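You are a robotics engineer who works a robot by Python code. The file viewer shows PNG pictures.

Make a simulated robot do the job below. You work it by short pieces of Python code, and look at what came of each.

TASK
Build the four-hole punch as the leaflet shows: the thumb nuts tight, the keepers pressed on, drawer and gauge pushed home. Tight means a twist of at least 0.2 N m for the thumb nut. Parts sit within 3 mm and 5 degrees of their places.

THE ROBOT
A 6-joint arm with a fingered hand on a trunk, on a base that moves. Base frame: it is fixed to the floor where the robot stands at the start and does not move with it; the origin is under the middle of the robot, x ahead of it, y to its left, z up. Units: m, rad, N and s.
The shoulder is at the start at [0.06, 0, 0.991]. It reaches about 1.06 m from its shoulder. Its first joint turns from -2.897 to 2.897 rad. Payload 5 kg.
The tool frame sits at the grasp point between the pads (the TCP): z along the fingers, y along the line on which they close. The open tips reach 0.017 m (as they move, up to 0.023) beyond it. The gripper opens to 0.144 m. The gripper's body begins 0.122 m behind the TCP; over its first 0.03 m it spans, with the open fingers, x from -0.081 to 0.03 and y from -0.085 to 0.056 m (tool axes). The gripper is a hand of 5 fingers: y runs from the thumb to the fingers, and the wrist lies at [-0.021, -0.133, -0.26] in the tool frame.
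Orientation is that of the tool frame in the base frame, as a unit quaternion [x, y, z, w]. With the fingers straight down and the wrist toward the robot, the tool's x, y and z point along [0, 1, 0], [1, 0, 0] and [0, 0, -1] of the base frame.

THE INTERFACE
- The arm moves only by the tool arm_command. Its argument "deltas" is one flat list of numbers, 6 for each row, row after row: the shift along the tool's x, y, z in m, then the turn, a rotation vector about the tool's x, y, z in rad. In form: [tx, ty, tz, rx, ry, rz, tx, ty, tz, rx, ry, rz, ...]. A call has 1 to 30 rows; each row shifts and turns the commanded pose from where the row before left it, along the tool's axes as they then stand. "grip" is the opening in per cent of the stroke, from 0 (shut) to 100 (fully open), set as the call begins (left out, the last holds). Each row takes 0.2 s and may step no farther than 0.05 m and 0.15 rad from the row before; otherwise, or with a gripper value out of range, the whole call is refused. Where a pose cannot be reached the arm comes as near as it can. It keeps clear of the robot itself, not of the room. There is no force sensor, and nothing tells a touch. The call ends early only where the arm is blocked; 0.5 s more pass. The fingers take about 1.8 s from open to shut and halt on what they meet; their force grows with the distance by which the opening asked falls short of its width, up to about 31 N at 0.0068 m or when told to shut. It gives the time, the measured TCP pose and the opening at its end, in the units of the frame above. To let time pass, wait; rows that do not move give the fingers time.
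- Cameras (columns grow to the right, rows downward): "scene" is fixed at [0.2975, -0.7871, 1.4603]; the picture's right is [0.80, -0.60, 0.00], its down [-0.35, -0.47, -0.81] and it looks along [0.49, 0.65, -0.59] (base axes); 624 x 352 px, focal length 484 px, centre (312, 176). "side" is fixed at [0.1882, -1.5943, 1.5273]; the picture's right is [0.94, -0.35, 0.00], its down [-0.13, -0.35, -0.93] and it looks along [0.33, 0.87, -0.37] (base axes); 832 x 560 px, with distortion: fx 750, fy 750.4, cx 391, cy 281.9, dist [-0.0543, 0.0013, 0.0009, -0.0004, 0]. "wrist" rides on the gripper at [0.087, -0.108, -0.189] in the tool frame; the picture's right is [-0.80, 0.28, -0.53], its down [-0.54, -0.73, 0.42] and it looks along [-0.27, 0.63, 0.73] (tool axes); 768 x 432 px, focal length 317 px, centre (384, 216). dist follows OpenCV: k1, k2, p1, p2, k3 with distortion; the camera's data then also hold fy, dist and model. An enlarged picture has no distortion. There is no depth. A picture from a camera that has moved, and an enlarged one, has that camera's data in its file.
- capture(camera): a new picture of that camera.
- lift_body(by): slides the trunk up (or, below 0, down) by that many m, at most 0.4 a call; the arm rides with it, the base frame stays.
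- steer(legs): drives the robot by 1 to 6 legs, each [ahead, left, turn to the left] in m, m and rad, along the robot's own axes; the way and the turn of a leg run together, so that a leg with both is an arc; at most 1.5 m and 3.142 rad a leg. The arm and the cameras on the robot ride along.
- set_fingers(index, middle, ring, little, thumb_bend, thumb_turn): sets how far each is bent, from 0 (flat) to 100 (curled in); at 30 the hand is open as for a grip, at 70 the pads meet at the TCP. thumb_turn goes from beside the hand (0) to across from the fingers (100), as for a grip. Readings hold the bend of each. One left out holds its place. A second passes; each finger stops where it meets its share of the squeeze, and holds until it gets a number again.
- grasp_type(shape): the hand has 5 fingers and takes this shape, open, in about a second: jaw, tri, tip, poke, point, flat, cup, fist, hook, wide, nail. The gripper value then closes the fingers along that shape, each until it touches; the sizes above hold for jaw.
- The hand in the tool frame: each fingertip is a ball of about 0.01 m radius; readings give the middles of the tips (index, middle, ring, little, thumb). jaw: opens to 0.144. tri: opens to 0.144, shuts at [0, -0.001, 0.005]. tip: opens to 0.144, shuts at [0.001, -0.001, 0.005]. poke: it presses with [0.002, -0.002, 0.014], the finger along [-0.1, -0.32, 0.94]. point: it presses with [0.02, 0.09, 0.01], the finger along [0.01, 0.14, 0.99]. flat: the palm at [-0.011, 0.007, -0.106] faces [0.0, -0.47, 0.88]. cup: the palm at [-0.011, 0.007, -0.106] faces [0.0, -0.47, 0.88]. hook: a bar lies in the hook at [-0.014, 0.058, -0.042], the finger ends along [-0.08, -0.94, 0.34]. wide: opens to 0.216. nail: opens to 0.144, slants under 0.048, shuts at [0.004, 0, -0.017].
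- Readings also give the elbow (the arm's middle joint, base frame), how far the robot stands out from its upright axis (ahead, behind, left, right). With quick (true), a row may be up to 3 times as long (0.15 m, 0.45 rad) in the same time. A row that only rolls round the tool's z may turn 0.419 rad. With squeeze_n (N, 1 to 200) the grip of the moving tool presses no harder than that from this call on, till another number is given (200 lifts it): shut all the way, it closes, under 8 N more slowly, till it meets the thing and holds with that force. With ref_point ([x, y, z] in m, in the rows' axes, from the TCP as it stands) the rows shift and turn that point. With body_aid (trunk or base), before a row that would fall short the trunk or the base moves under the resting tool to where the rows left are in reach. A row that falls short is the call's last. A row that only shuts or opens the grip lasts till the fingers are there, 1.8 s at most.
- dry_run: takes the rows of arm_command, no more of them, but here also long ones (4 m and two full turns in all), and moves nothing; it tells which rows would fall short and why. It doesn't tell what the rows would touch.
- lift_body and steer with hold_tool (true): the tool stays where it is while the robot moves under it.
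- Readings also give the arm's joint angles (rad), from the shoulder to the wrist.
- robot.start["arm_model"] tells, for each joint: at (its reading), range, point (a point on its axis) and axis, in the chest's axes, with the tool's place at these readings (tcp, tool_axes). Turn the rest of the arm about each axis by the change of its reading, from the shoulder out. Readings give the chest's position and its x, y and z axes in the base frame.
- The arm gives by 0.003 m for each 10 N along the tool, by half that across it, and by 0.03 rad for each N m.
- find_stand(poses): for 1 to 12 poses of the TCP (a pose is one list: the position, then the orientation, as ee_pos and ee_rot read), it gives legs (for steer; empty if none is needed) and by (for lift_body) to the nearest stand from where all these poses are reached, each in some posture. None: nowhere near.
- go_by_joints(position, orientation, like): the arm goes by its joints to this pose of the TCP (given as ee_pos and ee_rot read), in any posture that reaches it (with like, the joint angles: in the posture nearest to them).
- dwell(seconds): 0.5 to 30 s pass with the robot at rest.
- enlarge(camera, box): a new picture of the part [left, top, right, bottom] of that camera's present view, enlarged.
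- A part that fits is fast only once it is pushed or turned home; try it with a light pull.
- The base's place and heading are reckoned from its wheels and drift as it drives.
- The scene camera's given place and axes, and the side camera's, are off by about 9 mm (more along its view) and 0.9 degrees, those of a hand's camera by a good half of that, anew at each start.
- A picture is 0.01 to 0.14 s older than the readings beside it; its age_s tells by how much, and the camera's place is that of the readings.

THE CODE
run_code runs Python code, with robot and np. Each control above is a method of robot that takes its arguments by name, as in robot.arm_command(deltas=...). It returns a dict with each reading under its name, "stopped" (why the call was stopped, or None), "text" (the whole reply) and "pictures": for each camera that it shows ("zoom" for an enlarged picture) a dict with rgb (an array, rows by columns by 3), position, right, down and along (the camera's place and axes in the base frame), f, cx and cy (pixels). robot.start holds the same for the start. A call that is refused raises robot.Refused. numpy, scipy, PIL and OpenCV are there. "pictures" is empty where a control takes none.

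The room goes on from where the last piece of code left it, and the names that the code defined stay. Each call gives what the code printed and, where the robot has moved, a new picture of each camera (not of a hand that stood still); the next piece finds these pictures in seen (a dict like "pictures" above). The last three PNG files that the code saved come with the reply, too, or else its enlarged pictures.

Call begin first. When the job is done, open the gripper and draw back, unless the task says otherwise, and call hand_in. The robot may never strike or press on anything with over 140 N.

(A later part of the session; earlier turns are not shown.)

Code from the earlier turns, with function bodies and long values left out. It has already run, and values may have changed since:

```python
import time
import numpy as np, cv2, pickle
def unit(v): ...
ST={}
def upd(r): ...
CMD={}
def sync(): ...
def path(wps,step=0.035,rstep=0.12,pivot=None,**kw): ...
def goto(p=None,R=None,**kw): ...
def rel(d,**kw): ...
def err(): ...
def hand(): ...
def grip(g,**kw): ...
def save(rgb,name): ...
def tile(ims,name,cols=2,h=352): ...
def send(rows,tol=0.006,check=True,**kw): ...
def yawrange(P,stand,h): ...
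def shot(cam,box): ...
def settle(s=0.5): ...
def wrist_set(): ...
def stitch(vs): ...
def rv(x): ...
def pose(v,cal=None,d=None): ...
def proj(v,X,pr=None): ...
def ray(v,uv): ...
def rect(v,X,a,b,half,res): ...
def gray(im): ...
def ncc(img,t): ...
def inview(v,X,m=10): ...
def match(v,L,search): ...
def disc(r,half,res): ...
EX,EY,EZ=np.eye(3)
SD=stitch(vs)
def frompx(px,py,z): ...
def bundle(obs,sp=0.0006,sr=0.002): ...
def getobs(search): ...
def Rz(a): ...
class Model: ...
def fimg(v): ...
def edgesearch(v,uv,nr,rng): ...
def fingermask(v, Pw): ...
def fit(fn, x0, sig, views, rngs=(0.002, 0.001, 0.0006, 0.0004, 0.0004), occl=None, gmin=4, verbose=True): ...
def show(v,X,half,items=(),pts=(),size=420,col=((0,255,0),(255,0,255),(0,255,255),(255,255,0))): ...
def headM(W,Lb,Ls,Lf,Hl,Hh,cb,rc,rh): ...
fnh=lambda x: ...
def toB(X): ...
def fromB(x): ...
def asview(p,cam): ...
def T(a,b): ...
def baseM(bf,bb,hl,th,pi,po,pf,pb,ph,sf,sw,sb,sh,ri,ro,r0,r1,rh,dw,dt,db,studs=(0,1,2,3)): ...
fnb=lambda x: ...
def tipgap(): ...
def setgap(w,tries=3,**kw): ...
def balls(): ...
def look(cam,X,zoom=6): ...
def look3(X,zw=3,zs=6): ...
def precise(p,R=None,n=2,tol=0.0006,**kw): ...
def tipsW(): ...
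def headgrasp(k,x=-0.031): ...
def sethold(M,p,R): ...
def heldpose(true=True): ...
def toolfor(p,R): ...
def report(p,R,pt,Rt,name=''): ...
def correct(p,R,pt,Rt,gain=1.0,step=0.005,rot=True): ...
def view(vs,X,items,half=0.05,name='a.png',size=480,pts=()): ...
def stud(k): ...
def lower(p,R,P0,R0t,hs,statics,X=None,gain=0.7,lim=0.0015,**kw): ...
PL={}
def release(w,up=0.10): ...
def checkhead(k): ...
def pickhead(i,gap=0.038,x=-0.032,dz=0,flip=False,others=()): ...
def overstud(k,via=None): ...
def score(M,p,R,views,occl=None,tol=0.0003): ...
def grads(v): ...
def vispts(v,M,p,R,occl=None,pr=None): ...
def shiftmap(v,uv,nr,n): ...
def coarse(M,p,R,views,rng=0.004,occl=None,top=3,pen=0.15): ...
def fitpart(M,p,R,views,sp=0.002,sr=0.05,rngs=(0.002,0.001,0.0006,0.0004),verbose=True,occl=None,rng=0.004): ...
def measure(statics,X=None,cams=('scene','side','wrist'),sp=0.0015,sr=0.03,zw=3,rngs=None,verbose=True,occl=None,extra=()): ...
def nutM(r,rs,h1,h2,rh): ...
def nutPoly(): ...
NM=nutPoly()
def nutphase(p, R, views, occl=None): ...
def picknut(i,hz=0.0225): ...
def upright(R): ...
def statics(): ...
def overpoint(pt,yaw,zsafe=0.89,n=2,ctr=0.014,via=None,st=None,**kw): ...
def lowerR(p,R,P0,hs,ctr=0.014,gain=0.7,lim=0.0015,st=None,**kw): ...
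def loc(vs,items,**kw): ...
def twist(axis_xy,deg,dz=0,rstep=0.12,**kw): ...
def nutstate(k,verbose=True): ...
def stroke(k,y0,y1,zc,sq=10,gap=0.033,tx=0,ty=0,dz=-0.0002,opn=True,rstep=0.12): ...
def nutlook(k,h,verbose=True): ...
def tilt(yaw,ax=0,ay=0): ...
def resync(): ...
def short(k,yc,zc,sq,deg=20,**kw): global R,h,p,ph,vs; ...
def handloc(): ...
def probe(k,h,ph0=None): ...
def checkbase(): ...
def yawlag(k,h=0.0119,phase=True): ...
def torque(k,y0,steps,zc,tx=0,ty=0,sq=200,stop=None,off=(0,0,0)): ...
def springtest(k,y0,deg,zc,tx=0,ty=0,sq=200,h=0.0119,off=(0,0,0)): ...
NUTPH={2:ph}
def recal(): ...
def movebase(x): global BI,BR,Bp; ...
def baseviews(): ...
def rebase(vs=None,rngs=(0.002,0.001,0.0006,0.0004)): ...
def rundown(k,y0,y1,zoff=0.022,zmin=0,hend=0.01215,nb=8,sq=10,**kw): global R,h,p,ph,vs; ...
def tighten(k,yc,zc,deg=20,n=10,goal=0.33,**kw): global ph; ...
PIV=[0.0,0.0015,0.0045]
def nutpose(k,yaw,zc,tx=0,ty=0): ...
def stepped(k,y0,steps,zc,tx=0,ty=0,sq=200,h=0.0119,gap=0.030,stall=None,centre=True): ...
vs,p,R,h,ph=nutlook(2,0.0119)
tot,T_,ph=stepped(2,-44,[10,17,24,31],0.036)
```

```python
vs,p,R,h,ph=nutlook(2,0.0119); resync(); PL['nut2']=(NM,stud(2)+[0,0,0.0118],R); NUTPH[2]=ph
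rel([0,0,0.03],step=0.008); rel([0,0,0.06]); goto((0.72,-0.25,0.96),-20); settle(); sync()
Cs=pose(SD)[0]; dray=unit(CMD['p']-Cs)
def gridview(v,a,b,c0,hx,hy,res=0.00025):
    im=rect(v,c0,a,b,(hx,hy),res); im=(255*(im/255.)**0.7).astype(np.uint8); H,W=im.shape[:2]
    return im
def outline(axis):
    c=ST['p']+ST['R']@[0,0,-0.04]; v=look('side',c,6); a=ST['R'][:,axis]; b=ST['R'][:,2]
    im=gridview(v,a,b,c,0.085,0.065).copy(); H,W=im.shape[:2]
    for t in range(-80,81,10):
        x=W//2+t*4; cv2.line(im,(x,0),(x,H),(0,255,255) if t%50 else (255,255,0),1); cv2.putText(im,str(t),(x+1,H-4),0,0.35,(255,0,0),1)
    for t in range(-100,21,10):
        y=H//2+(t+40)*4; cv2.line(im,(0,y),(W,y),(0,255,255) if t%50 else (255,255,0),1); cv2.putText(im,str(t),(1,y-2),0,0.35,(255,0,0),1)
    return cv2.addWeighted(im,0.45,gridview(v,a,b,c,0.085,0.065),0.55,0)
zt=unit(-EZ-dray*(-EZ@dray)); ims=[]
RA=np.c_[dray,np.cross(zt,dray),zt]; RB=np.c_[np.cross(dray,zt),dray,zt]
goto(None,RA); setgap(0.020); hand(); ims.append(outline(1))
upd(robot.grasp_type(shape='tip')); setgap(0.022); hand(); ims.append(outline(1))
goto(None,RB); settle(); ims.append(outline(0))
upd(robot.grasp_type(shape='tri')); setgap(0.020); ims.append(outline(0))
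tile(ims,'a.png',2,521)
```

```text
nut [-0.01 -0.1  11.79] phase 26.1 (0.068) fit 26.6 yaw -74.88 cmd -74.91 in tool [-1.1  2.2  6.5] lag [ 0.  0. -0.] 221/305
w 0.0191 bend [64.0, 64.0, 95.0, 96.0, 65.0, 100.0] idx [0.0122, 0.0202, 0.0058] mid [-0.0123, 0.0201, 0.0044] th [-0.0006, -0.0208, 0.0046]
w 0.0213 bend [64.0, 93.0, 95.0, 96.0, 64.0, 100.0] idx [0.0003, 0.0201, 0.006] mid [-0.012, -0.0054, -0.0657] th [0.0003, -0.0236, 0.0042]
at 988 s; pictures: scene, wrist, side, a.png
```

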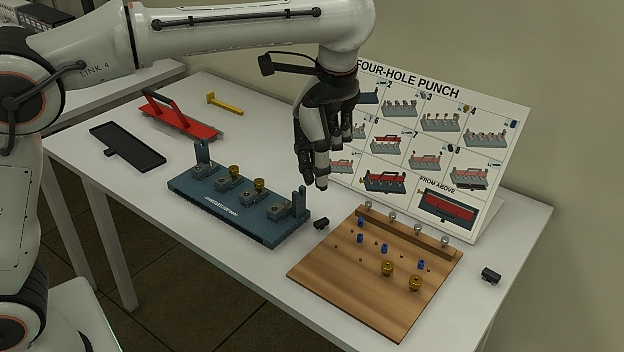

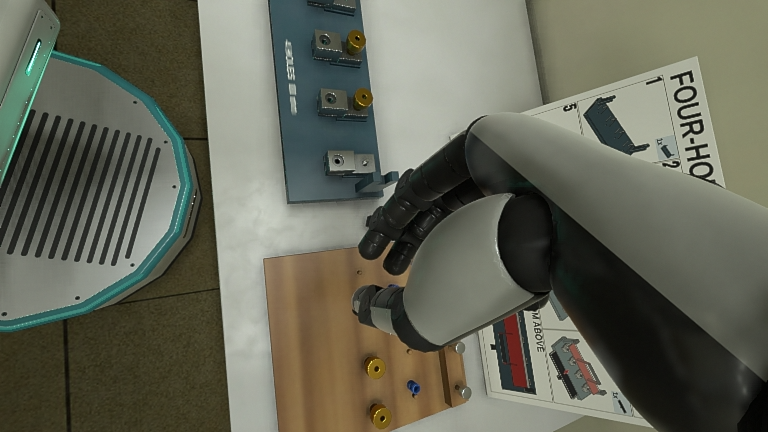

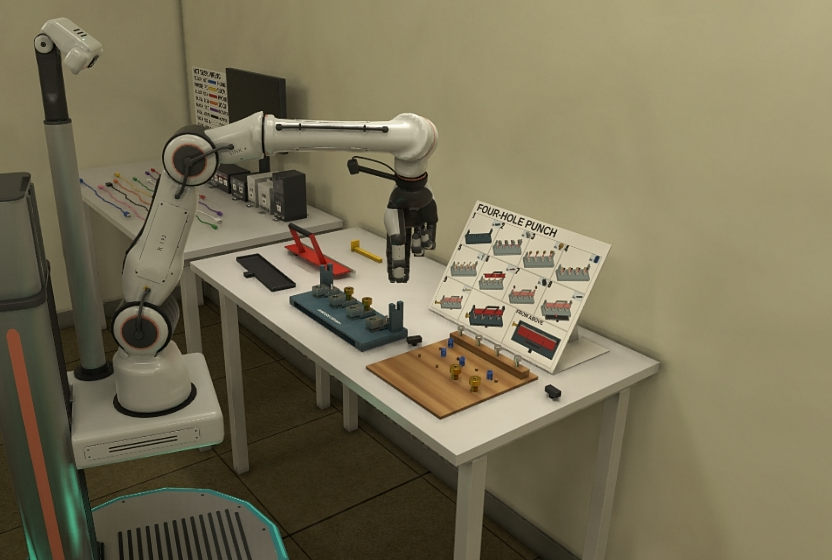

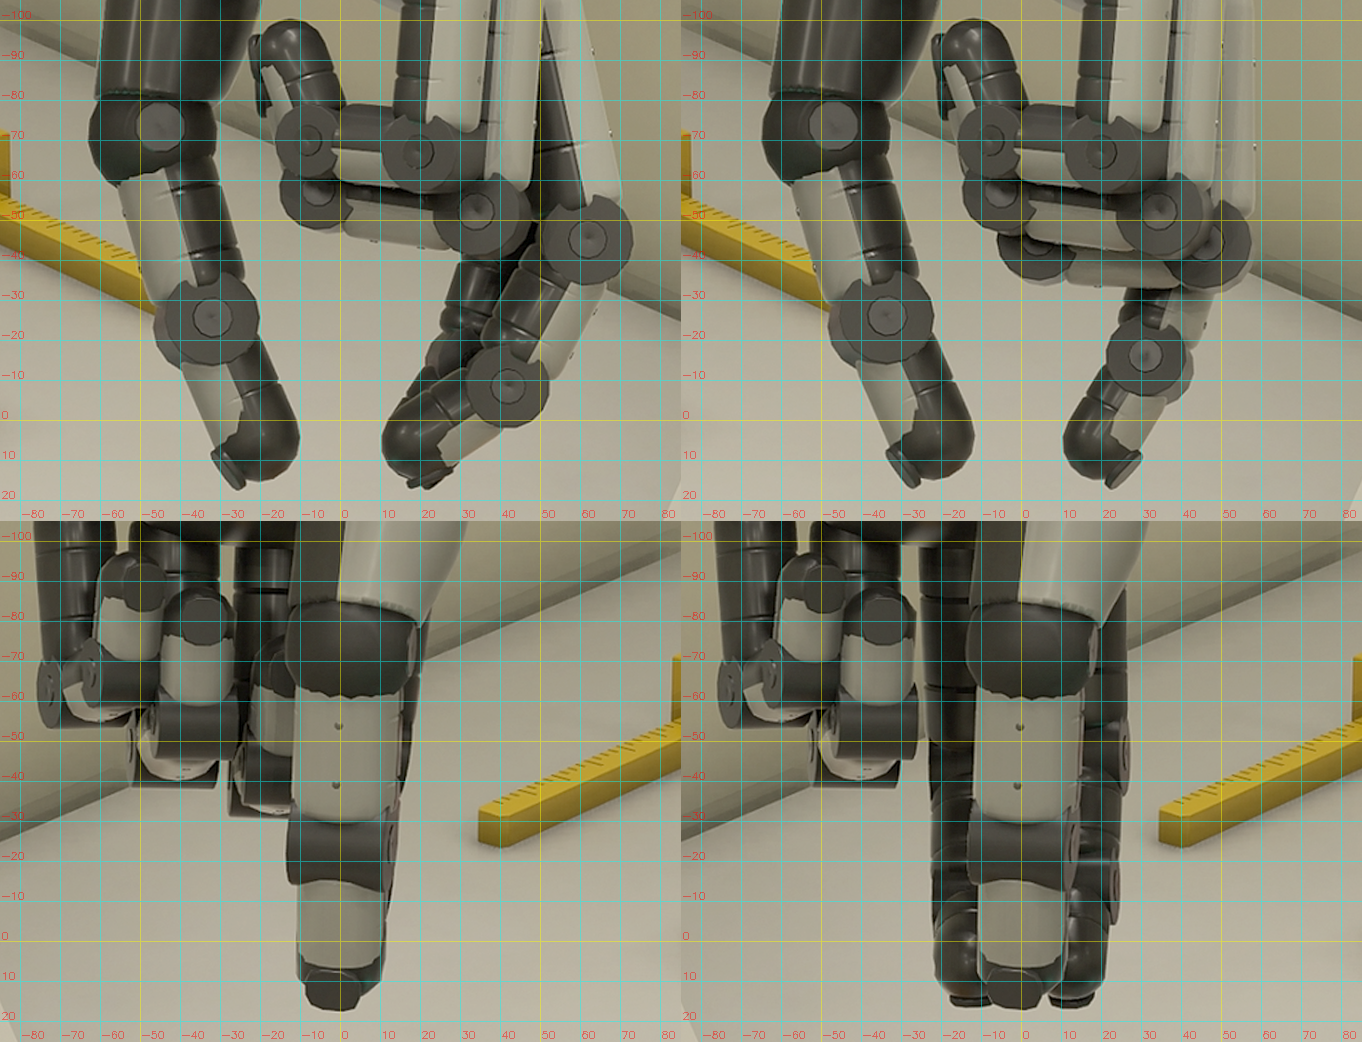

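```python
PIVS={'tip':[0.0005,-0.001,0.0045],'tri':[0.0,0.0015,0.0045]}
def shape(s,gap=None):
    global PIV
    upd(robot.grasp_type(shape=s)); PIV=PIVS.get(s,[0,0,0.0045])
    if gap: setgap(gap)
goto((0.74,-0.3,0.93),10); shape('tip'); settle(); sync()
vs,p,R=picknut(2,hz=0.0245)
vs,p,R=overpoint(stud(0)+[0,0,0.030],35,n=3,zsafe=0.90)
view(vs,p+[0,0,0.012],[(NM,p,R)],half=0.05,size=450)
```

```text
loc d [-0.17 -0.77  0.22] [-0.04 -0.02  0.  ] 179/195
corr [  0.1896   0.4757 -16.1711]
 loc d [-0.16  0.22 -0.9 ] [-0.02 -0.02 -0.  ] 172/206
at [ 0.3761 -0.2587 -0.7305]
w 0.0177 bend [64.0, 100.0, 100.0, 100.0, 65.0, 100.0] idx [0.0005, 0.0195, 0.0058] mid [-0.0118, -0.005, -0.0809] th [-0.0004, -0.0197, 0.0042]
 fit 232/339
held [ 0.0016 -0.0011  0.0268] [ 0.0438 -0.0004  0.999 ]
w 0.0178 bend [64.0, 100.0, 100.0, 100.0, 65.0, 100.0] idx [0.0005, 0.0195, 0.0058] mid [-0.0119, -0.0029, -0.0825] th [0.0011, -0.0198, 0.0047]
 loc d [ 0.92 -0.79  0.57] [-0.08 -0.04 -0.12] 931/1275
 fit 233/310
 off (back,left,up) mm [ 1.46 -0.6   5.28] deg [-0.49 -0.18  0.  ]
 loc d [ 0.74 -0.51 -0.14] [-0.06 -0.01 -0.09] 900/1200
 fit 238/314
 off (back,left,up) mm [ 0.14 -0.88  0.21] deg [0.   0.09 0.  ]
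 loc d [-0.03  0.73 -0.31] [-0.05 -0.02 -0.1 ] 876/1159
 fit 238/311
 off (back,left,up) mm [0.52 0.7  0.31] deg [ 0.15 -0.11  0.  ]
at 1013 s; pictures: scene, wrist, side, a.png
```

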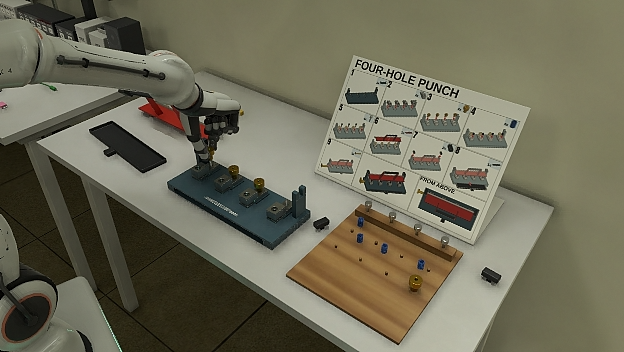

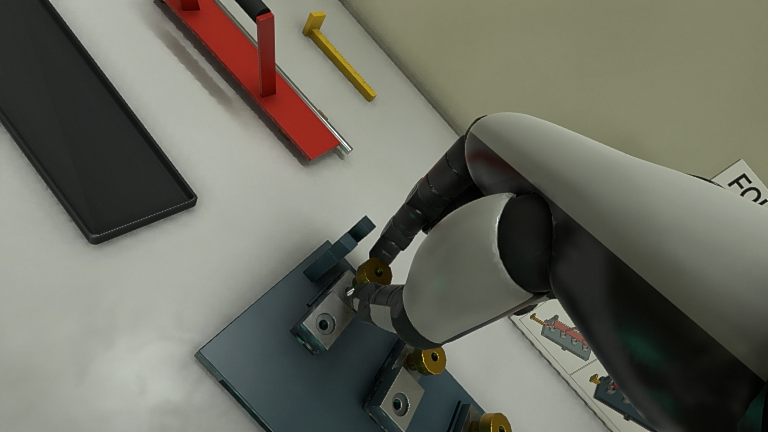

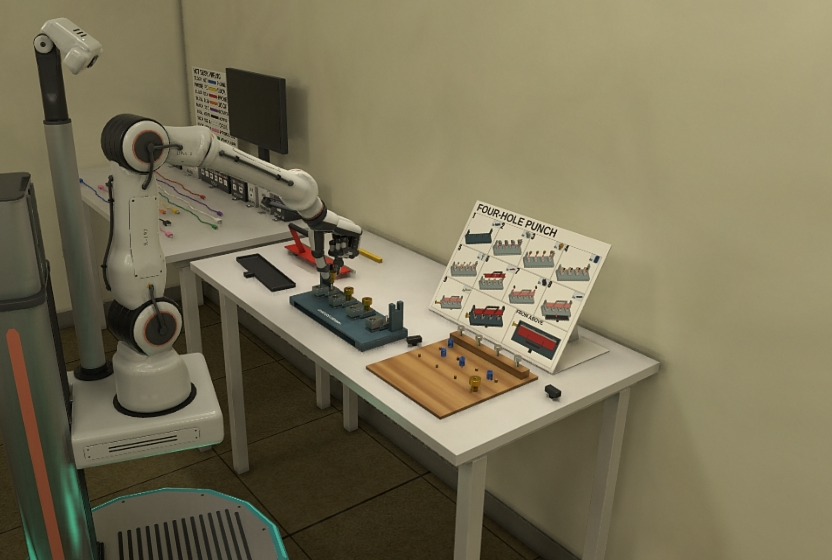

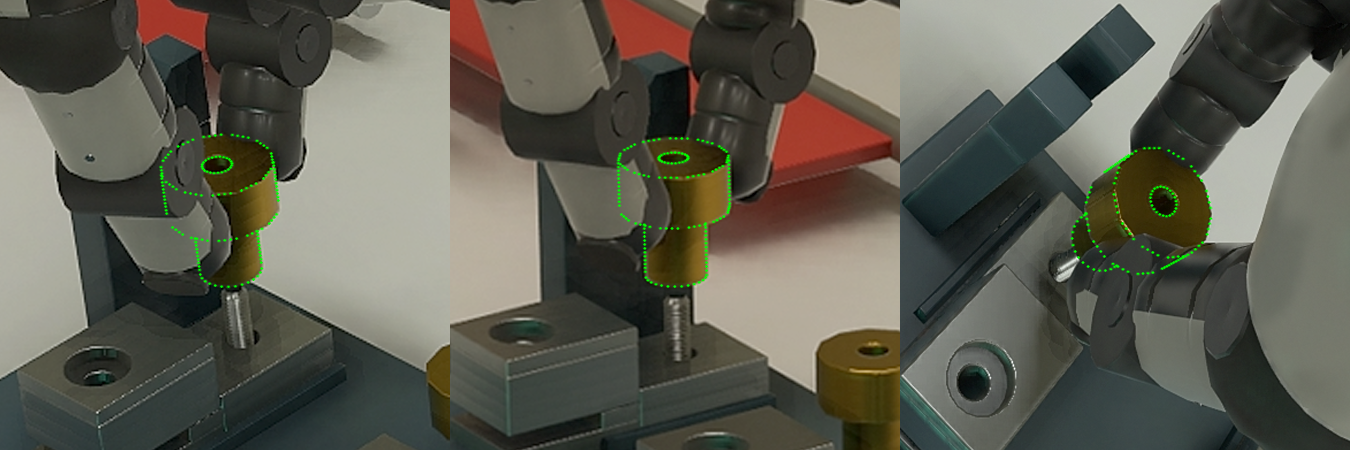

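```python
vs,p,R=lowerR(p,R,stud(0),[0.027,0.0235,0.019],gain=0.5)
assert toB(p)[2]<0.0205
grip(0.033/0.144*100); vs,p,R,h,ph=nutlook(0,0.017); resync()
assert h<0.0165
print(stroke(0,40,-14,h+0.0225,tx=8,dz=-0.001)); vs,p,R,h,ph=nutlook(0,h); resync()
print(stroke(0,40,-14,h+0.0225,tx=8,dz=-0.001,opn=False)); vs,p,R,h,ph=nutlook(0,h); grip(0.033/0.144*100)
view(vs,p+[0,0,0.03],[(NM,p,R)],half=0.05,size=450)
```

```text
h=27.0 off (back,left,up) mm [-0.48  0.56  0.26] deg [ 0.78 -0.86 -0.  ]
     lag [ 1.1 -0.1 -1. ] held [ 1.7 -1.1 27.6]
h=23.5 off (back,left,up) mm [-0.12 -0.28 -0.18] deg [ 0.61 -0.87  0.  ]
     lag [ 1.2 -0.5 -0.9] held [ 1.6 -1.  27.9]
h=19.0 off (back,left,up) mm [ 0.63  0.31 -0.22] deg [ 0.64 -0.95  0.  ]
     lag [ 1.7  0.1 -1.1] held [ 1.6 -0.9 27.8]
nut [ 0.16  0.12 15.6 ] phase 11.8 (0.085) fit 10.4 yaw 34.90 cmd 34.98 in tool [ 1.6 -0.4  9.2] lag [ 1.7  0.1 -1. ] 273/363
(0.0211, [0.0009, 0.0191, 0.005], [0.0004, -0.0198, 0.0042])
nut [ 0.13  0.29 15.47] phase 21.6 (0.091) fit 21.4 yaw -14.01 cmd -14.00 in tool [ 1.2 -0.8  3.9] lag [-0.4 -0.3 -0.2] 323/427
(0.0213, [0.0013, 0.0185, 0.0052], [-0.0004, -0.0213, 0.0043])
nut [ 0.1   0.29 15.31] phase 3.5 (0.074) fit 3.3 yaw -13.99 cmd -14.00 in tool [ 1.2 -1.5  4. ] lag [ 0.2 -0.5 -0.2] 278/346
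at 1034 s; pictures: scene, wrist, side, a.png
```

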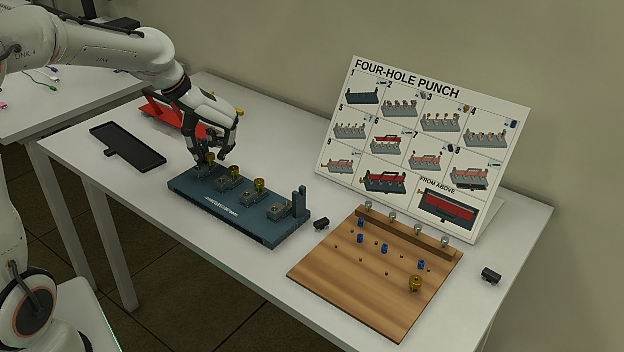

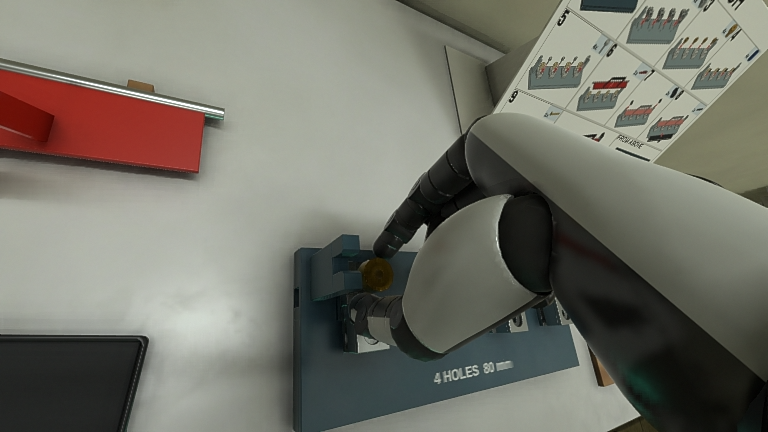

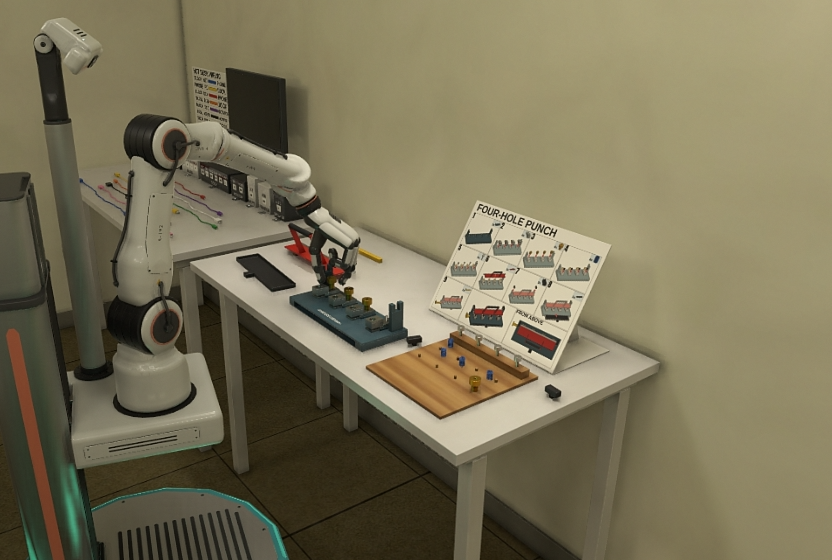

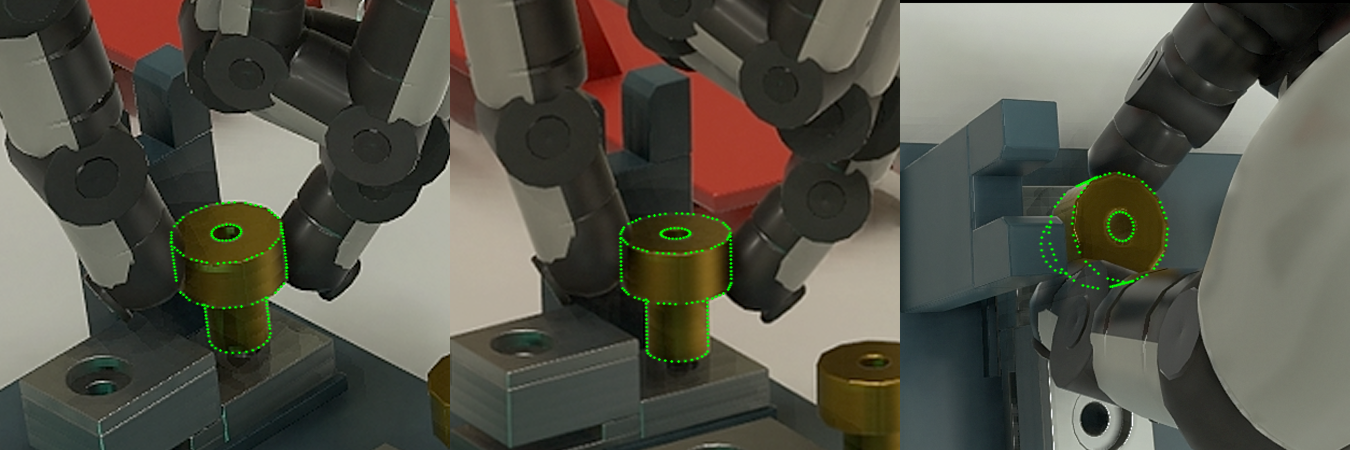

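```python
vs,p,R,h,ph=nutlook(0,h); resync()
t0=time.time(); rundown(0,40,-14,zoff=0.024,zmin=0.0363,hend=0.0119,nb=8,tx=8); print(time.time()-t0)
view(vs,p+[0,0,0.02],[(NM,p,R)],half=0.04,size=360)
```

```text
nut [ 0.01  0.38 15.3 ] phase 2.9 (0.091) fit 2.8 yaw -13.90 cmd -14.00 in tool [ 1.7 -1.1  3.5] lag [-0.4 -0.8 -0.6] 336/419
nut [ 0.01  0.35 14.83] phase 2.2 (0.092) fit 2.2 yaw -14.04 cmd -14.00 in tool [2.  1.1 7.3] lag [-2.1 -0.7  1.2] 343/423
nut [ 0.06  0.25 14.38] phase 3.5 (0.094) fit 3.0 yaw -13.85 cmd -14.00 in tool [2.  1.6 7. ] lag [-2.5 -0.6  1. ] 344/423
nut [ 0.15  0.2  13.83] phase 0.9 (0.091) fit 0.4 yaw -13.99 cmd -14.00 in tool [1.4 0.2 6.9] lag [-0.9 -0.5  0.6] 324/422
nut [ 0.12  0.23 13.31] phase 1.0 (0.094) fit 0.7 yaw -13.96 cmd -14.00 in tool [2.5 0.9 7.9] lag [-1.8 -1.4  1.7] 333/424
nut [ 0.1   0.19 12.8 ] phase 2.5 (0.091) fit 1.8 yaw -13.84 cmd -14.00 in tool [1.5 1.2 6.8] lag [-2.  -0.3  0.7] 329/422
nut [ 0.1   0.31 12.27] phase 29.6 (0.092) fit 29.1 yaw -14.13 cmd -14.00 in tool [2.4 0.6 7. ] lag [-1.7 -1.2  0.8] 326/422
nut [ 0.07  0.29 11.91] phase 16.3 (0.095) fit 15.7 yaw -13.96 cmd -14.00 in tool [0.7 0.4 8. ] lag [-0.9  0.2  1.4] 322/418
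nut [ 0.07  0.31 11.81] phase 0.8 (0.093) fit 0.9 yaw -14.00 cmd -14.00 in tool [ 1.  -0.4  6.8] lag [-0.4 -0.1  0. ] 322/418
238.55459070205688
at 1235 s; pictures: scene, wrist, side, a.png
```

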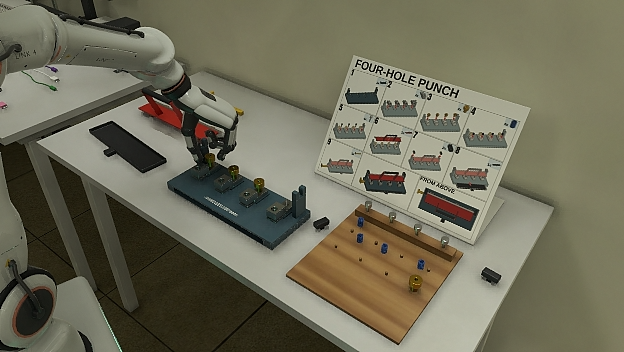

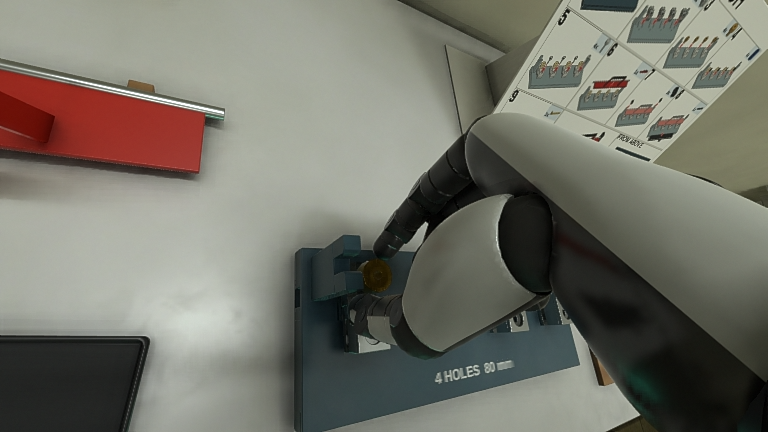

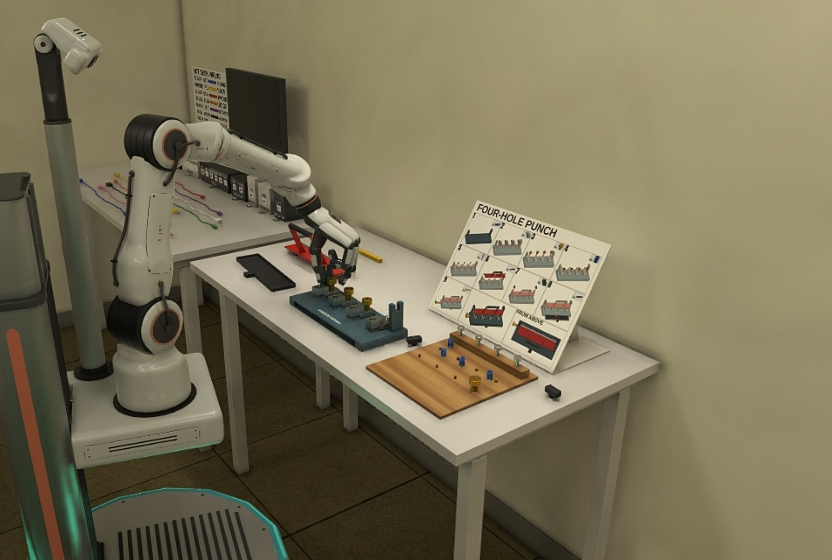

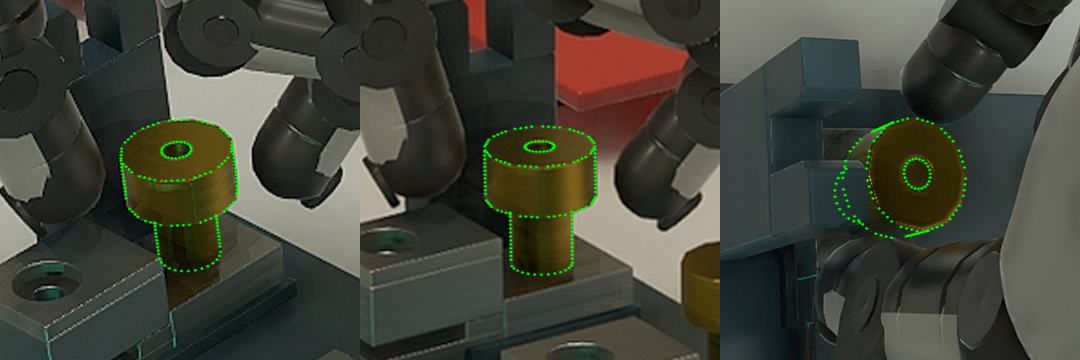

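```python
rel([0,0,0.03],step=0.008); rel([0,0,0.04]); shape('tri',0.030)
goto(*nutpose(0,0,0.075,8)); goto(*nutpose(0,0,0.052,8),step=0.008); vs,p,R,h,ph=nutlook(0,0.0118); resync()
goto(*nutpose(0,0,0.0365,8),step=0.006)
for i in range(3):
    tot,T_,ph=stepped(0,8,[9,18,27],0.0363,tx=8)
    if T_>0.33 and tot<8: break
vs,p,R,h,ph=nutlook(0,0.0118); resync()
view(vs,p+[0,0,0.02],[(NM,p,R)],half=0.045,size=420)
```

```text
nut [-0.24  0.18 11.91] phase 1.3 (0.098) fit 1.1 yaw 0.19 cmd 0.00 in tool [ 0.3  3.8 23.5] lag [-0.  -0.2  1. ] 344/419
closed: nut 10.6 lag 0.07
 hand 9 nut 18.3 lag -0.00 tool-lag [ 0.5 -1.   0.4] x: 12.8 -13.6 0.6
 hand 18 nut 27.4 lag -0.08 tool-lag [ 0.7 -0.8  0.6] x: 12.8 -14.1 1.3
 hand 27 nut 35.0 lag 0.02 tool-lag [0.6 0.  1.9] x: 12.8 -14.1 -0.1
released: nut 35.1 phase 26.0 lag 0.05 => -0.02 Nm tool-lag [-0.7  1.   1.5]
closed: nut -13.3 lag 0.08
 hand 9 nut -3.1 lag -0.00 tool-lag [ 0.3 -0.6  0.3] x: 12.7 -13.2 1.0
 hand 18 nut 3.6 lag 0.02 tool-lag [ 0.2 -0.4  0.4] x: 12.7 -13.2 1.0
 hand 27 nut 13.8 lag -0.34 tool-lag [-0.2  0.3  1.4] x: 12.7 -12.2 0.9
released: nut 13.6 phase 12.3 lag -0.20 => -0.08 Nm tool-lag [-0.7  0.7  0.9]
closed: nut 4.3 lag 0.27
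 hand 9 nut 16.1 lag -0.25 tool-lag [-0.5  0.1  0.6] x: 13.1 -11.5 1.7
 hand 18 nut 24.6 lag -0.31 tool-lag [-0.1  0.3  0.5] x: 12.7 -12.9 0.4
 hand 27 nut 34.9 lag -0.15 tool-lag [-0.5  0.7  1.4] x: 12.7 -12.9 0.8
released: nut 34.4 phase 7.9 lag 0.03 => -0.10 Nm tool-lag [-0.7  1.2  1.7]
nut [ 0.03  0.39 11.6 ] phase 8.1 (0.099) fit 8.0 yaw -18.96 cmd -18.96 in tool [1.  0.6 5.6] lag [-0.   0.   0.1] 319/393
at 1283 s; pictures: scene, wrist, side, a.png
```

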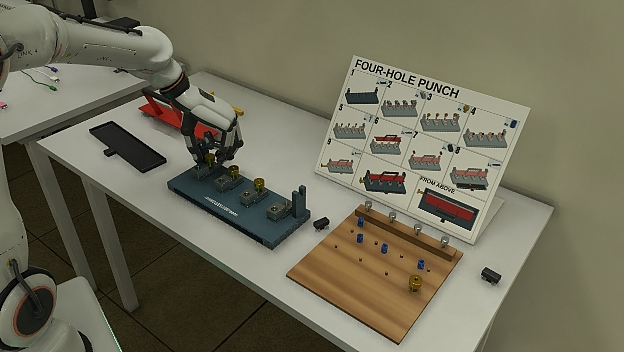

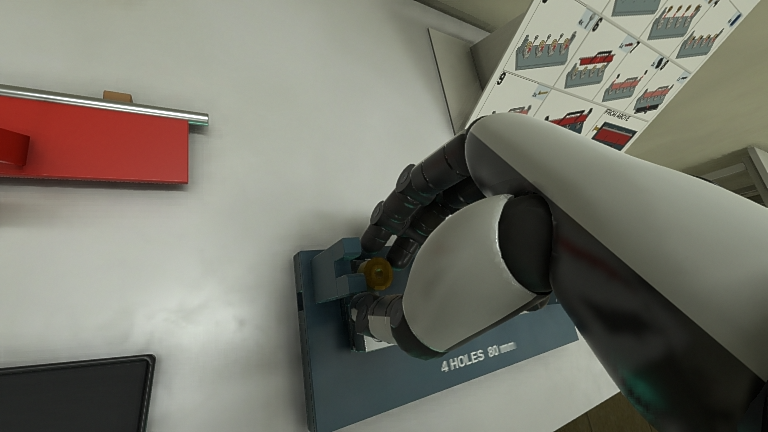

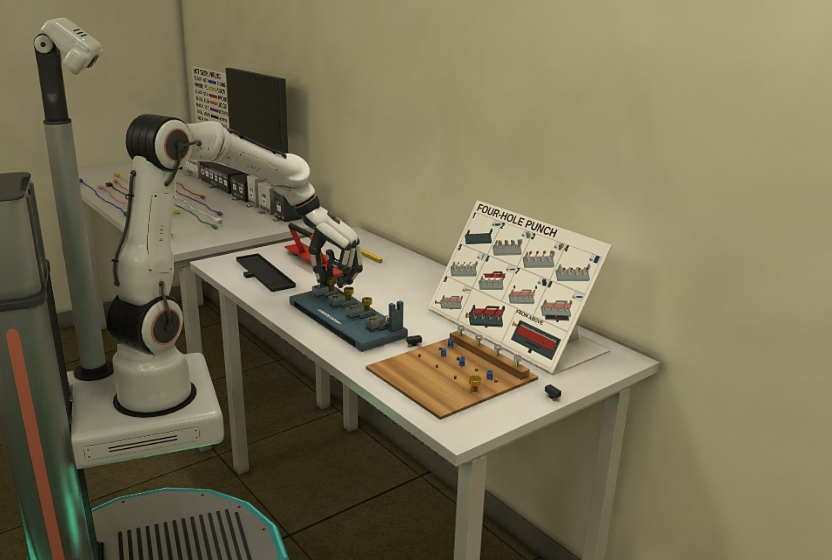

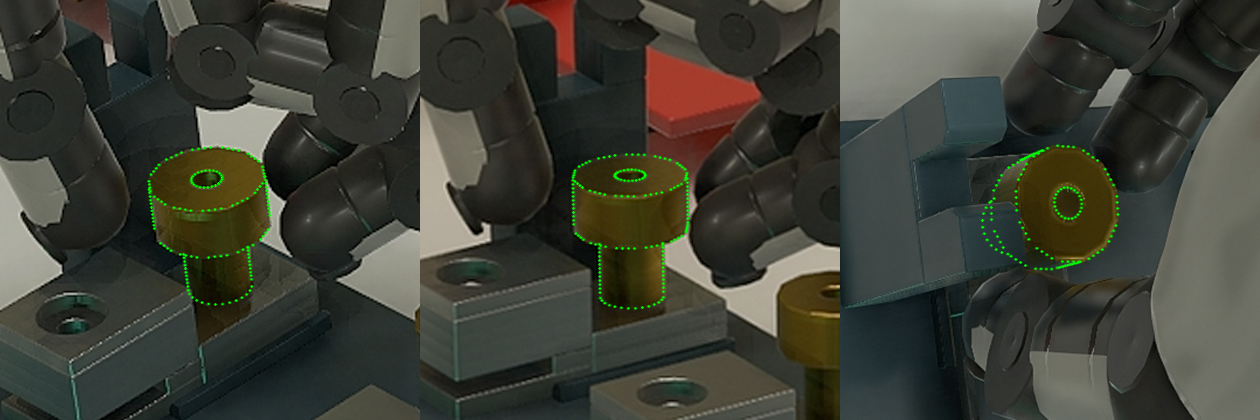

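```python
for i in range(5):
    tot,T_,ph=stepped(0,8,[9,18,27],0.0363,tx=8,h=0.0116)
    if T_>0.33 and tot<8: break
vs,p,R,h,ph=nutlook(0,0.0116); resync()
save(np.zeros((8,8,3)),'a.png')
```

```text
closed: nut -0.6 lag 0.09
 hand 9 nut -0.3 lag -0.27 tool-lag [-0.3 -0.5  0.4] x: 12.8 -13.4 -1.2
 hand 18 nut 3.6 lag 0.03 tool-lag [ 0.2 -0.3  0.6] x: 12.0 -13.4 0.2
 hand 27 nut 12.8 lag 0.02 tool-lag [-0.1  0.4  1.8] x: 12.0 -13.4 0.2
released: nut 13.1 phase 24.4 lag 0.04 => -0.01 Nm tool-lag [-1.3  1.   1.7]
closed: nut 0.7 lag 0.36
 hand 9 nut 7.3 lag 0.31 tool-lag [ 0.9 -0.9  0. ] x: 14.1 -12.5 -0.2
 hand 18 nut 17.7 lag 0.22 tool-lag [ 1.1 -0.7  0. ] x: 12.8 -12.5 -0.2
 hand 27 nut 28.9 lag 0.64 tool-lag [ 0.4 -0.2  1.3] x: 12.8 -13.0 0.7
released: nut 28.4 phase 26.0 lag 0.34 => 0.17 Nm tool-lag [-0.8  0.4  1.3]
closed: nut -0.1 lag -0.07
 hand 9 nut 0.2 lag -0.01 tool-lag [ 1.3 -0.   0.1] x: 11.9 -13.4 -0.5
 hand 18 nut 0.8 lag -0.18 tool-lag [ 0.7 -0.2  0.4] x: 13.0 -12.2 -1.7
 hand 27 nut 8.2 lag 0.04 tool-lag [0.3 0.4 1.5] x: 13.0 -12.2 -0.9
released: nut 8.4 phase 17.6 lag -0.20 => 0.14 Nm tool-lag [-0.4  0.7  1.1]
closed: nut 1.5 lag 0.27
 hand 9 nut 5.3 lag 0.32 tool-lag [ 1.7 -1.1  0.3] x: 12.4 -12.7 -0.6
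 hand 18 nut 15.6 lag 0.61 tool-lag [ 1.7 -1.2  0.3] x: 12.4 -12.9 -0.2
 hand 27 nut 24.1 lag 0.81 tool-lag [ 1.2 -0.6  1.6] x: 12.4 -12.9 -0.2
released: nut 24.0 phase 23.7 lag 0.27 => 0.31 Nm tool-lag [-0.9 -0.4  1.3]
closed: nut 0.4 lag -0.26
 hand 9 nut 1.0 lag 0.17 tool-lag [ 0.7 -0.8  0.5] x: 13.6 -12.3 -0.7
 hand 18 nut 3.0 lag 0.19 tool-lag [ 0.9 -1.   0.7] x: 12.0 -13.0 -2.2
 hand 27 nut 13.9 lag 0.48 tool-lag [ 0.6 -0.3  2. ] x: 11.5 -13.0 -0.9
released: nut 13.1 phase 10.5 lag -0.10 => 0.34 Nm tool-lag [-0.9  0.1  1.8]
nut [ 0.02  0.37 11.52] phase 10.4 (0.091) fit 10.3 yaw -18.93 cmd -19.07 in tool [1.2 1.5 5.4] lag [ 0.1 -0.1 -0.1] 312/386
at 1347 s; pictures: scene, wrist, side, a.png
```

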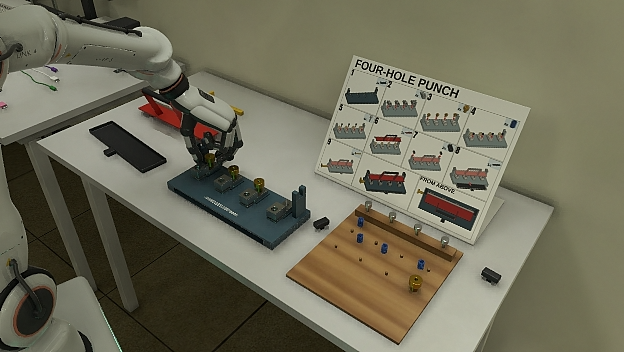

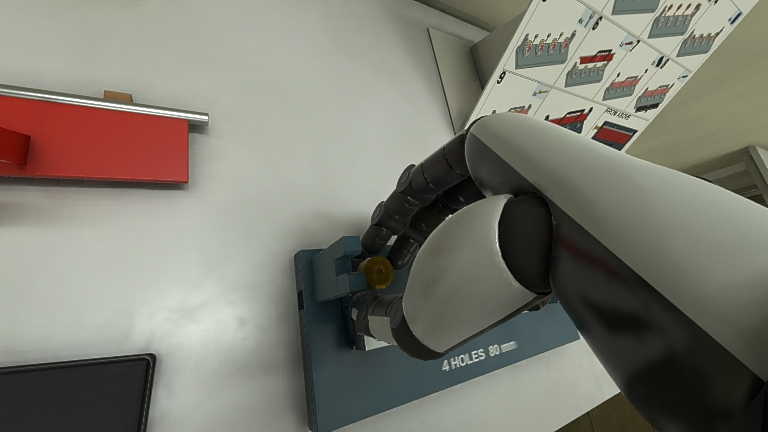

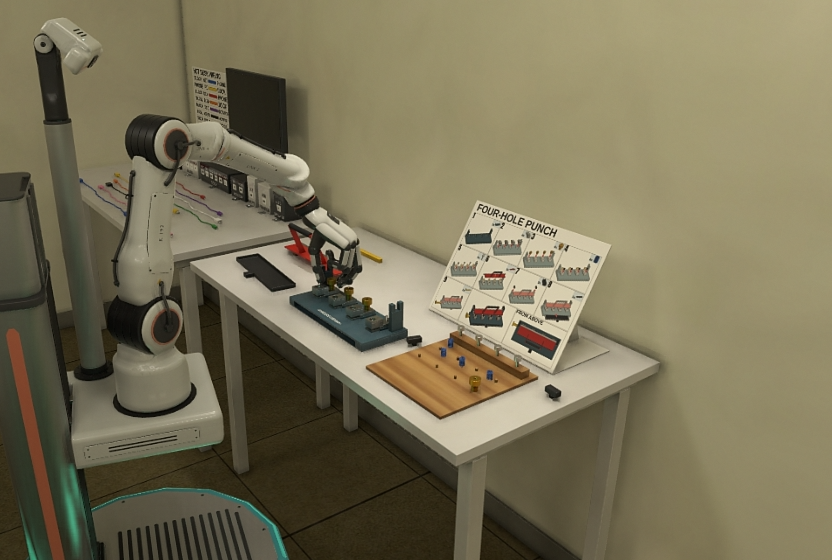

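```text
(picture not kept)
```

```python
for i in range(3):
    tot,T_,ph=stepped(0,8,[9,18,27],0.0363,tx=8,h=0.0116)
    if T_>0.42 or (tot<5 and T_>0.3): break
vs,p,R,h,ph=nutlook(0,0.0116); resync()
save(np.zeros((8,8,3)),'a.png')
```

```text
closed: nut -0.1 lag -0.05
 hand 9 nut -0.1 lag -0.11 tool-lag [-0.3 -0.2  0.8] x: 11.9 -11.6 -0.4
 hand 18 nut 0.1 lag 0.27 tool-lag [-0.3 -0.7  0.8] x: 13.5 -12.4 -2.0
 hand 27 nut 3.0 lag 0.27 tool-lag [ 0.1 -0.   1.8] x: 13.5 -12.3 -2.3
released: nut 1.8 phase 8.5 lag -0.08 => 0.20 Nm tool-lag [-0.8 -0.1  2.2]
closed: nut -0.1 lag 0.02
 hand 9 nut -0.7 lag 0.21 tool-lag [-0.7 -0.7 -0.4] x: 14.8 -12.6 -0.9
 hand 18 nut -0.8 lag -0.14 tool-lag [ 0.4 -0.6  0.2] x: 13.2 -12.6 0.2
 hand 27 nut 1.8 lag 0.35 tool-lag [ 0.5 -0.   1.4] x: 12.9 -12.6 -2.5
released: nut -0.0 phase 8.3 lag -0.05 => 0.23 Nm tool-lag [-0.9  0.5  0.6]
closed: nut -0.3 lag 0.17
 hand 9 nut -0.5 lag -0.20 tool-lag [ 0.5 -0.4 -0. ] x: 12.6 -13.3 -1.6
 hand 18 nut -0.7 lag -0.36 tool-lag [ 1.  -0.3  0.6] x: 13.2 -12.7 -3.0
 hand 27 nut 1.7 lag 0.35 tool-lag [1.2 0.2 1.1] x: 12.5 -12.7 -3.0
released: nut -0.2 phase 8.2 lag 0.01 => 0.20 Nm tool-lag [-0.1  0.5  0.4]
nut [ 0.06  0.33 11.5 ] phase 8.3 (0.095) fit 7.7 yaw -18.98 cmd -18.96 in tool [0.4 1.3 7. ] lag [-0.   0.   0.2] 311/382
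at 1385 s; pictures: scene, wrist, side, a.png
```

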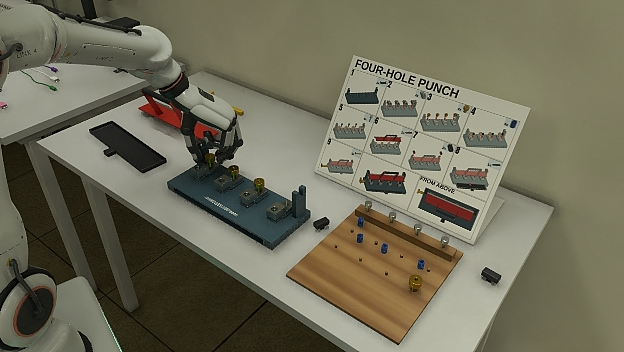

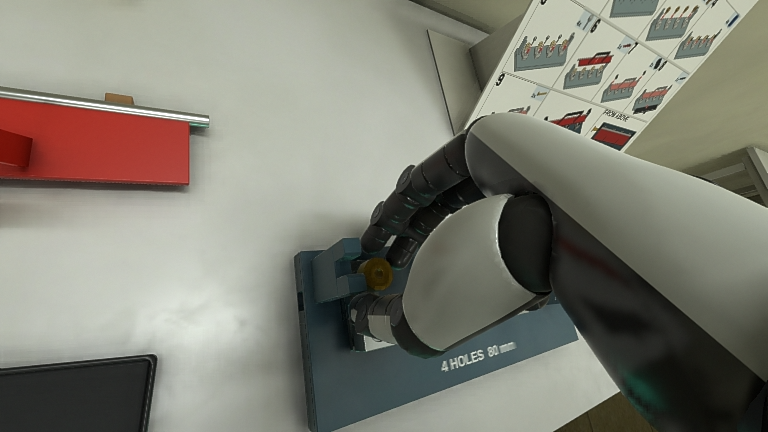

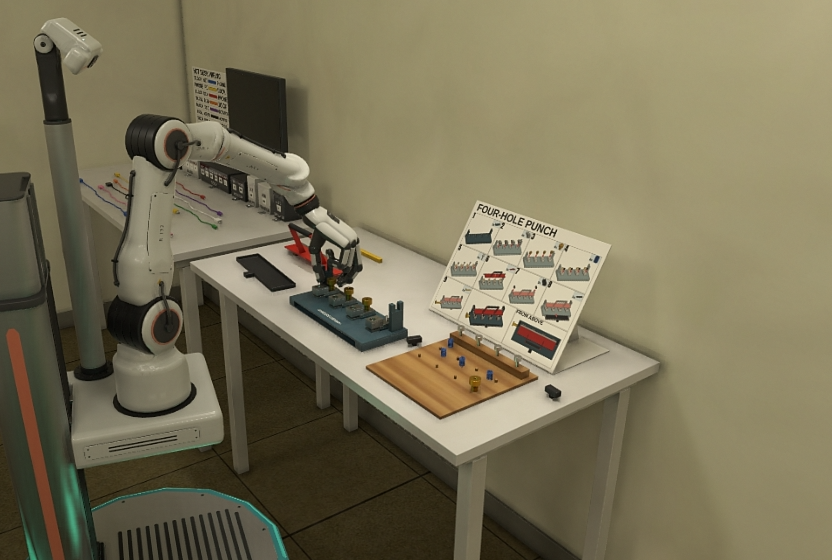

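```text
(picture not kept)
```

```python
for i in range(3):
    y0=(ph-10+5)%30-5
    if y0>10: y0=10
    n=y0+19.5; print('y0',y0)
    tot,T_,ph=stepped(0,y0,[round(n*0.5),round(n*0.75),round(n)],0.0363,tx=8,h=0.0116)
    if T_>0.4: break
vs,p,R,h,ph=nutlook(0,0.0116); resync()
save(np.zeros((8,8,3)),'a.png')
```

```text
y0 -1.7203855085397173
closed: nut -1.0 lag 0.09
 hand 9 nut -0.9 lag 0.03 tool-lag [ 0.1 -0.4 -0.1] x: 13.3 -13.4 -1.8
 hand 13 nut 0.2 lag 0.15 tool-lag [-0.2 -0.6  0.4] x: 14.1 -13.4 -2.1
 hand 18 nut 2.7 lag 0.35 tool-lag [-0.4  0.5  1.5] x: 12.9 -11.2 -2.5
released: nut 1.2 phase 6.7 lag -0.20 => 0.32 Nm tool-lag [-1.2 -0.3  1.5]
y0 -3.2587665689807537
closed: nut -0.6 lag -0.01
 hand 8 nut -0.5 lag -0.01 tool-lag [ 0.4 -0.2  0.7] x: 12.2 -12.5 -0.5
 hand 12 nut -0.7 lag 0.17 tool-lag [ 0.2 -0.1  1.1] x: 13.3 -12.5 -1.5
 hand 16 nut 1.3 lag 0.48 tool-lag [0.1 0.  1.4] x: 13.3 -12.5 -1.5
released: nut 0.0 phase 7.2 lag 0.41 => 0.04 Nm tool-lag [-1.   0.9  1.3]
y0 -2.792175785972211
closed: nut -1.6 lag -0.02
 hand 8 nut -1.3 lag 0.08 tool-lag [ 0.1 -0.5  0.7] x: 14.5 -13.4 -1.2
 hand 13 nut -0.1 lag 0.10 tool-lag [0.2 0.2 0.9] x: 13.1 -12.1 -1.6
 hand 17 nut 2.0 lag 0.41 tool-lag [0.2 0.2 1.7] x: 14.1 -13.7 -2.1
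released: nut -0.2 phase 7.4 lag 0.09 => 0.18 Nm tool-lag [-0.3  0.6  1. ]
nut [ 0.04  0.33 11.51] phase 7.3 (0.100) fit 7.2 yaw -19.71 cmd -19.67 in tool [0.5 1.1 6.3] lag [-0. -0.  0.] 312/381
at 1420 s; pictures: scene, wrist, side, a.png
```

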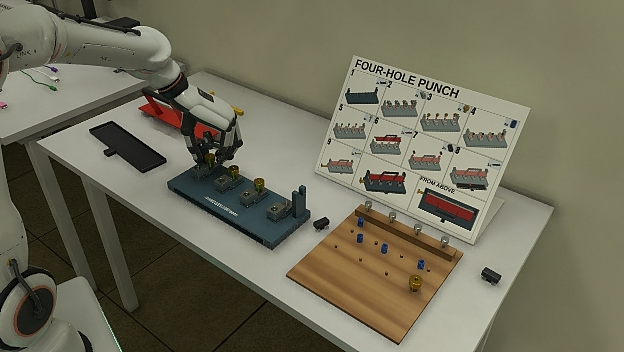

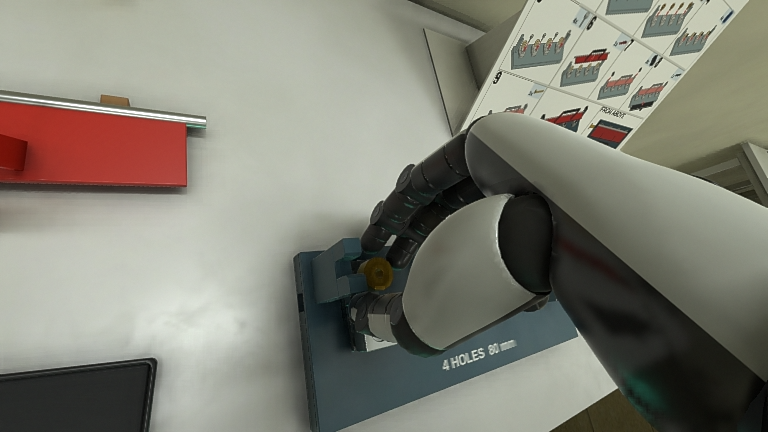

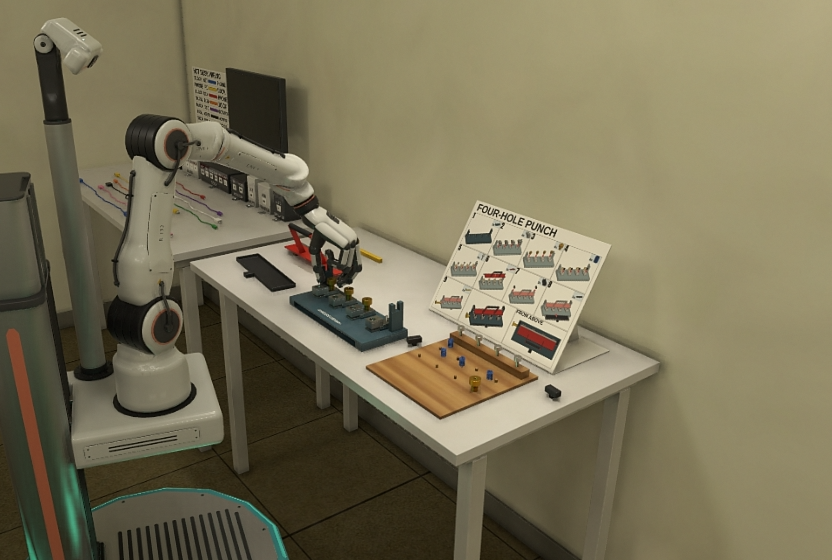

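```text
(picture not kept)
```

```python
goto(*nutpose(0,0,0.040,8),pivot=PIV); goto(*nutpose(0,0,0.040,8,12),pivot=PIV); goto(*nutpose(0,0,0.0368,8,12),pivot=PIV)
tot,T_,ph=stepped(0,4,[12,18,23,27,31],0.0368,tx=8,ty=12,h=0.0116)
vs,p,R,h,ph=nutlook(0,0.0116); resync()
view(vs,p+[0,0,0.03],[],half=0.05,size=450)
```

```text
closed: nut -0.8 lag -0.12
 hand 12 nut -0.9 lag 0.17 tool-lag [ 1.6 -0.3  0.1] x: 11.8 -13.3 -2.2
 hand 18 nut -0.8 lag 0.44 tool-lag [ 0.8 -0.8  0.1] x: 13.0 -13.4 -1.2
 hand 23 nut -0.3 lag 0.39 tool-lag [ 1. -1. -0.] x: 13.0 -13.4 -3.1
 hand 27 nut 0.7 lag 0.78 tool-lag [ 0.8 -0.6  0.6] x: 13.0 -13.4 -1.7
 hand 31 nut 6.3 lag 0.73 tool-lag [ 0.7 -0.3  0.6] x: 13.0 -13.4 0.1
released: nut 6.4 phase 0.6 lag 0.15 => 0.33 Nm tool-lag [-0.4  1.3  0.3]
nut [-0.    0.43 11.37] phase 1.0 (0.108) fit 0.7 yaw -26.00 cmd -26.00 in tool [0.1 0.3 7.4] lag [ 0.  -0.1 -0.2] 246/371
at 1437 s; pictures: scene, wrist, side, a.png
```

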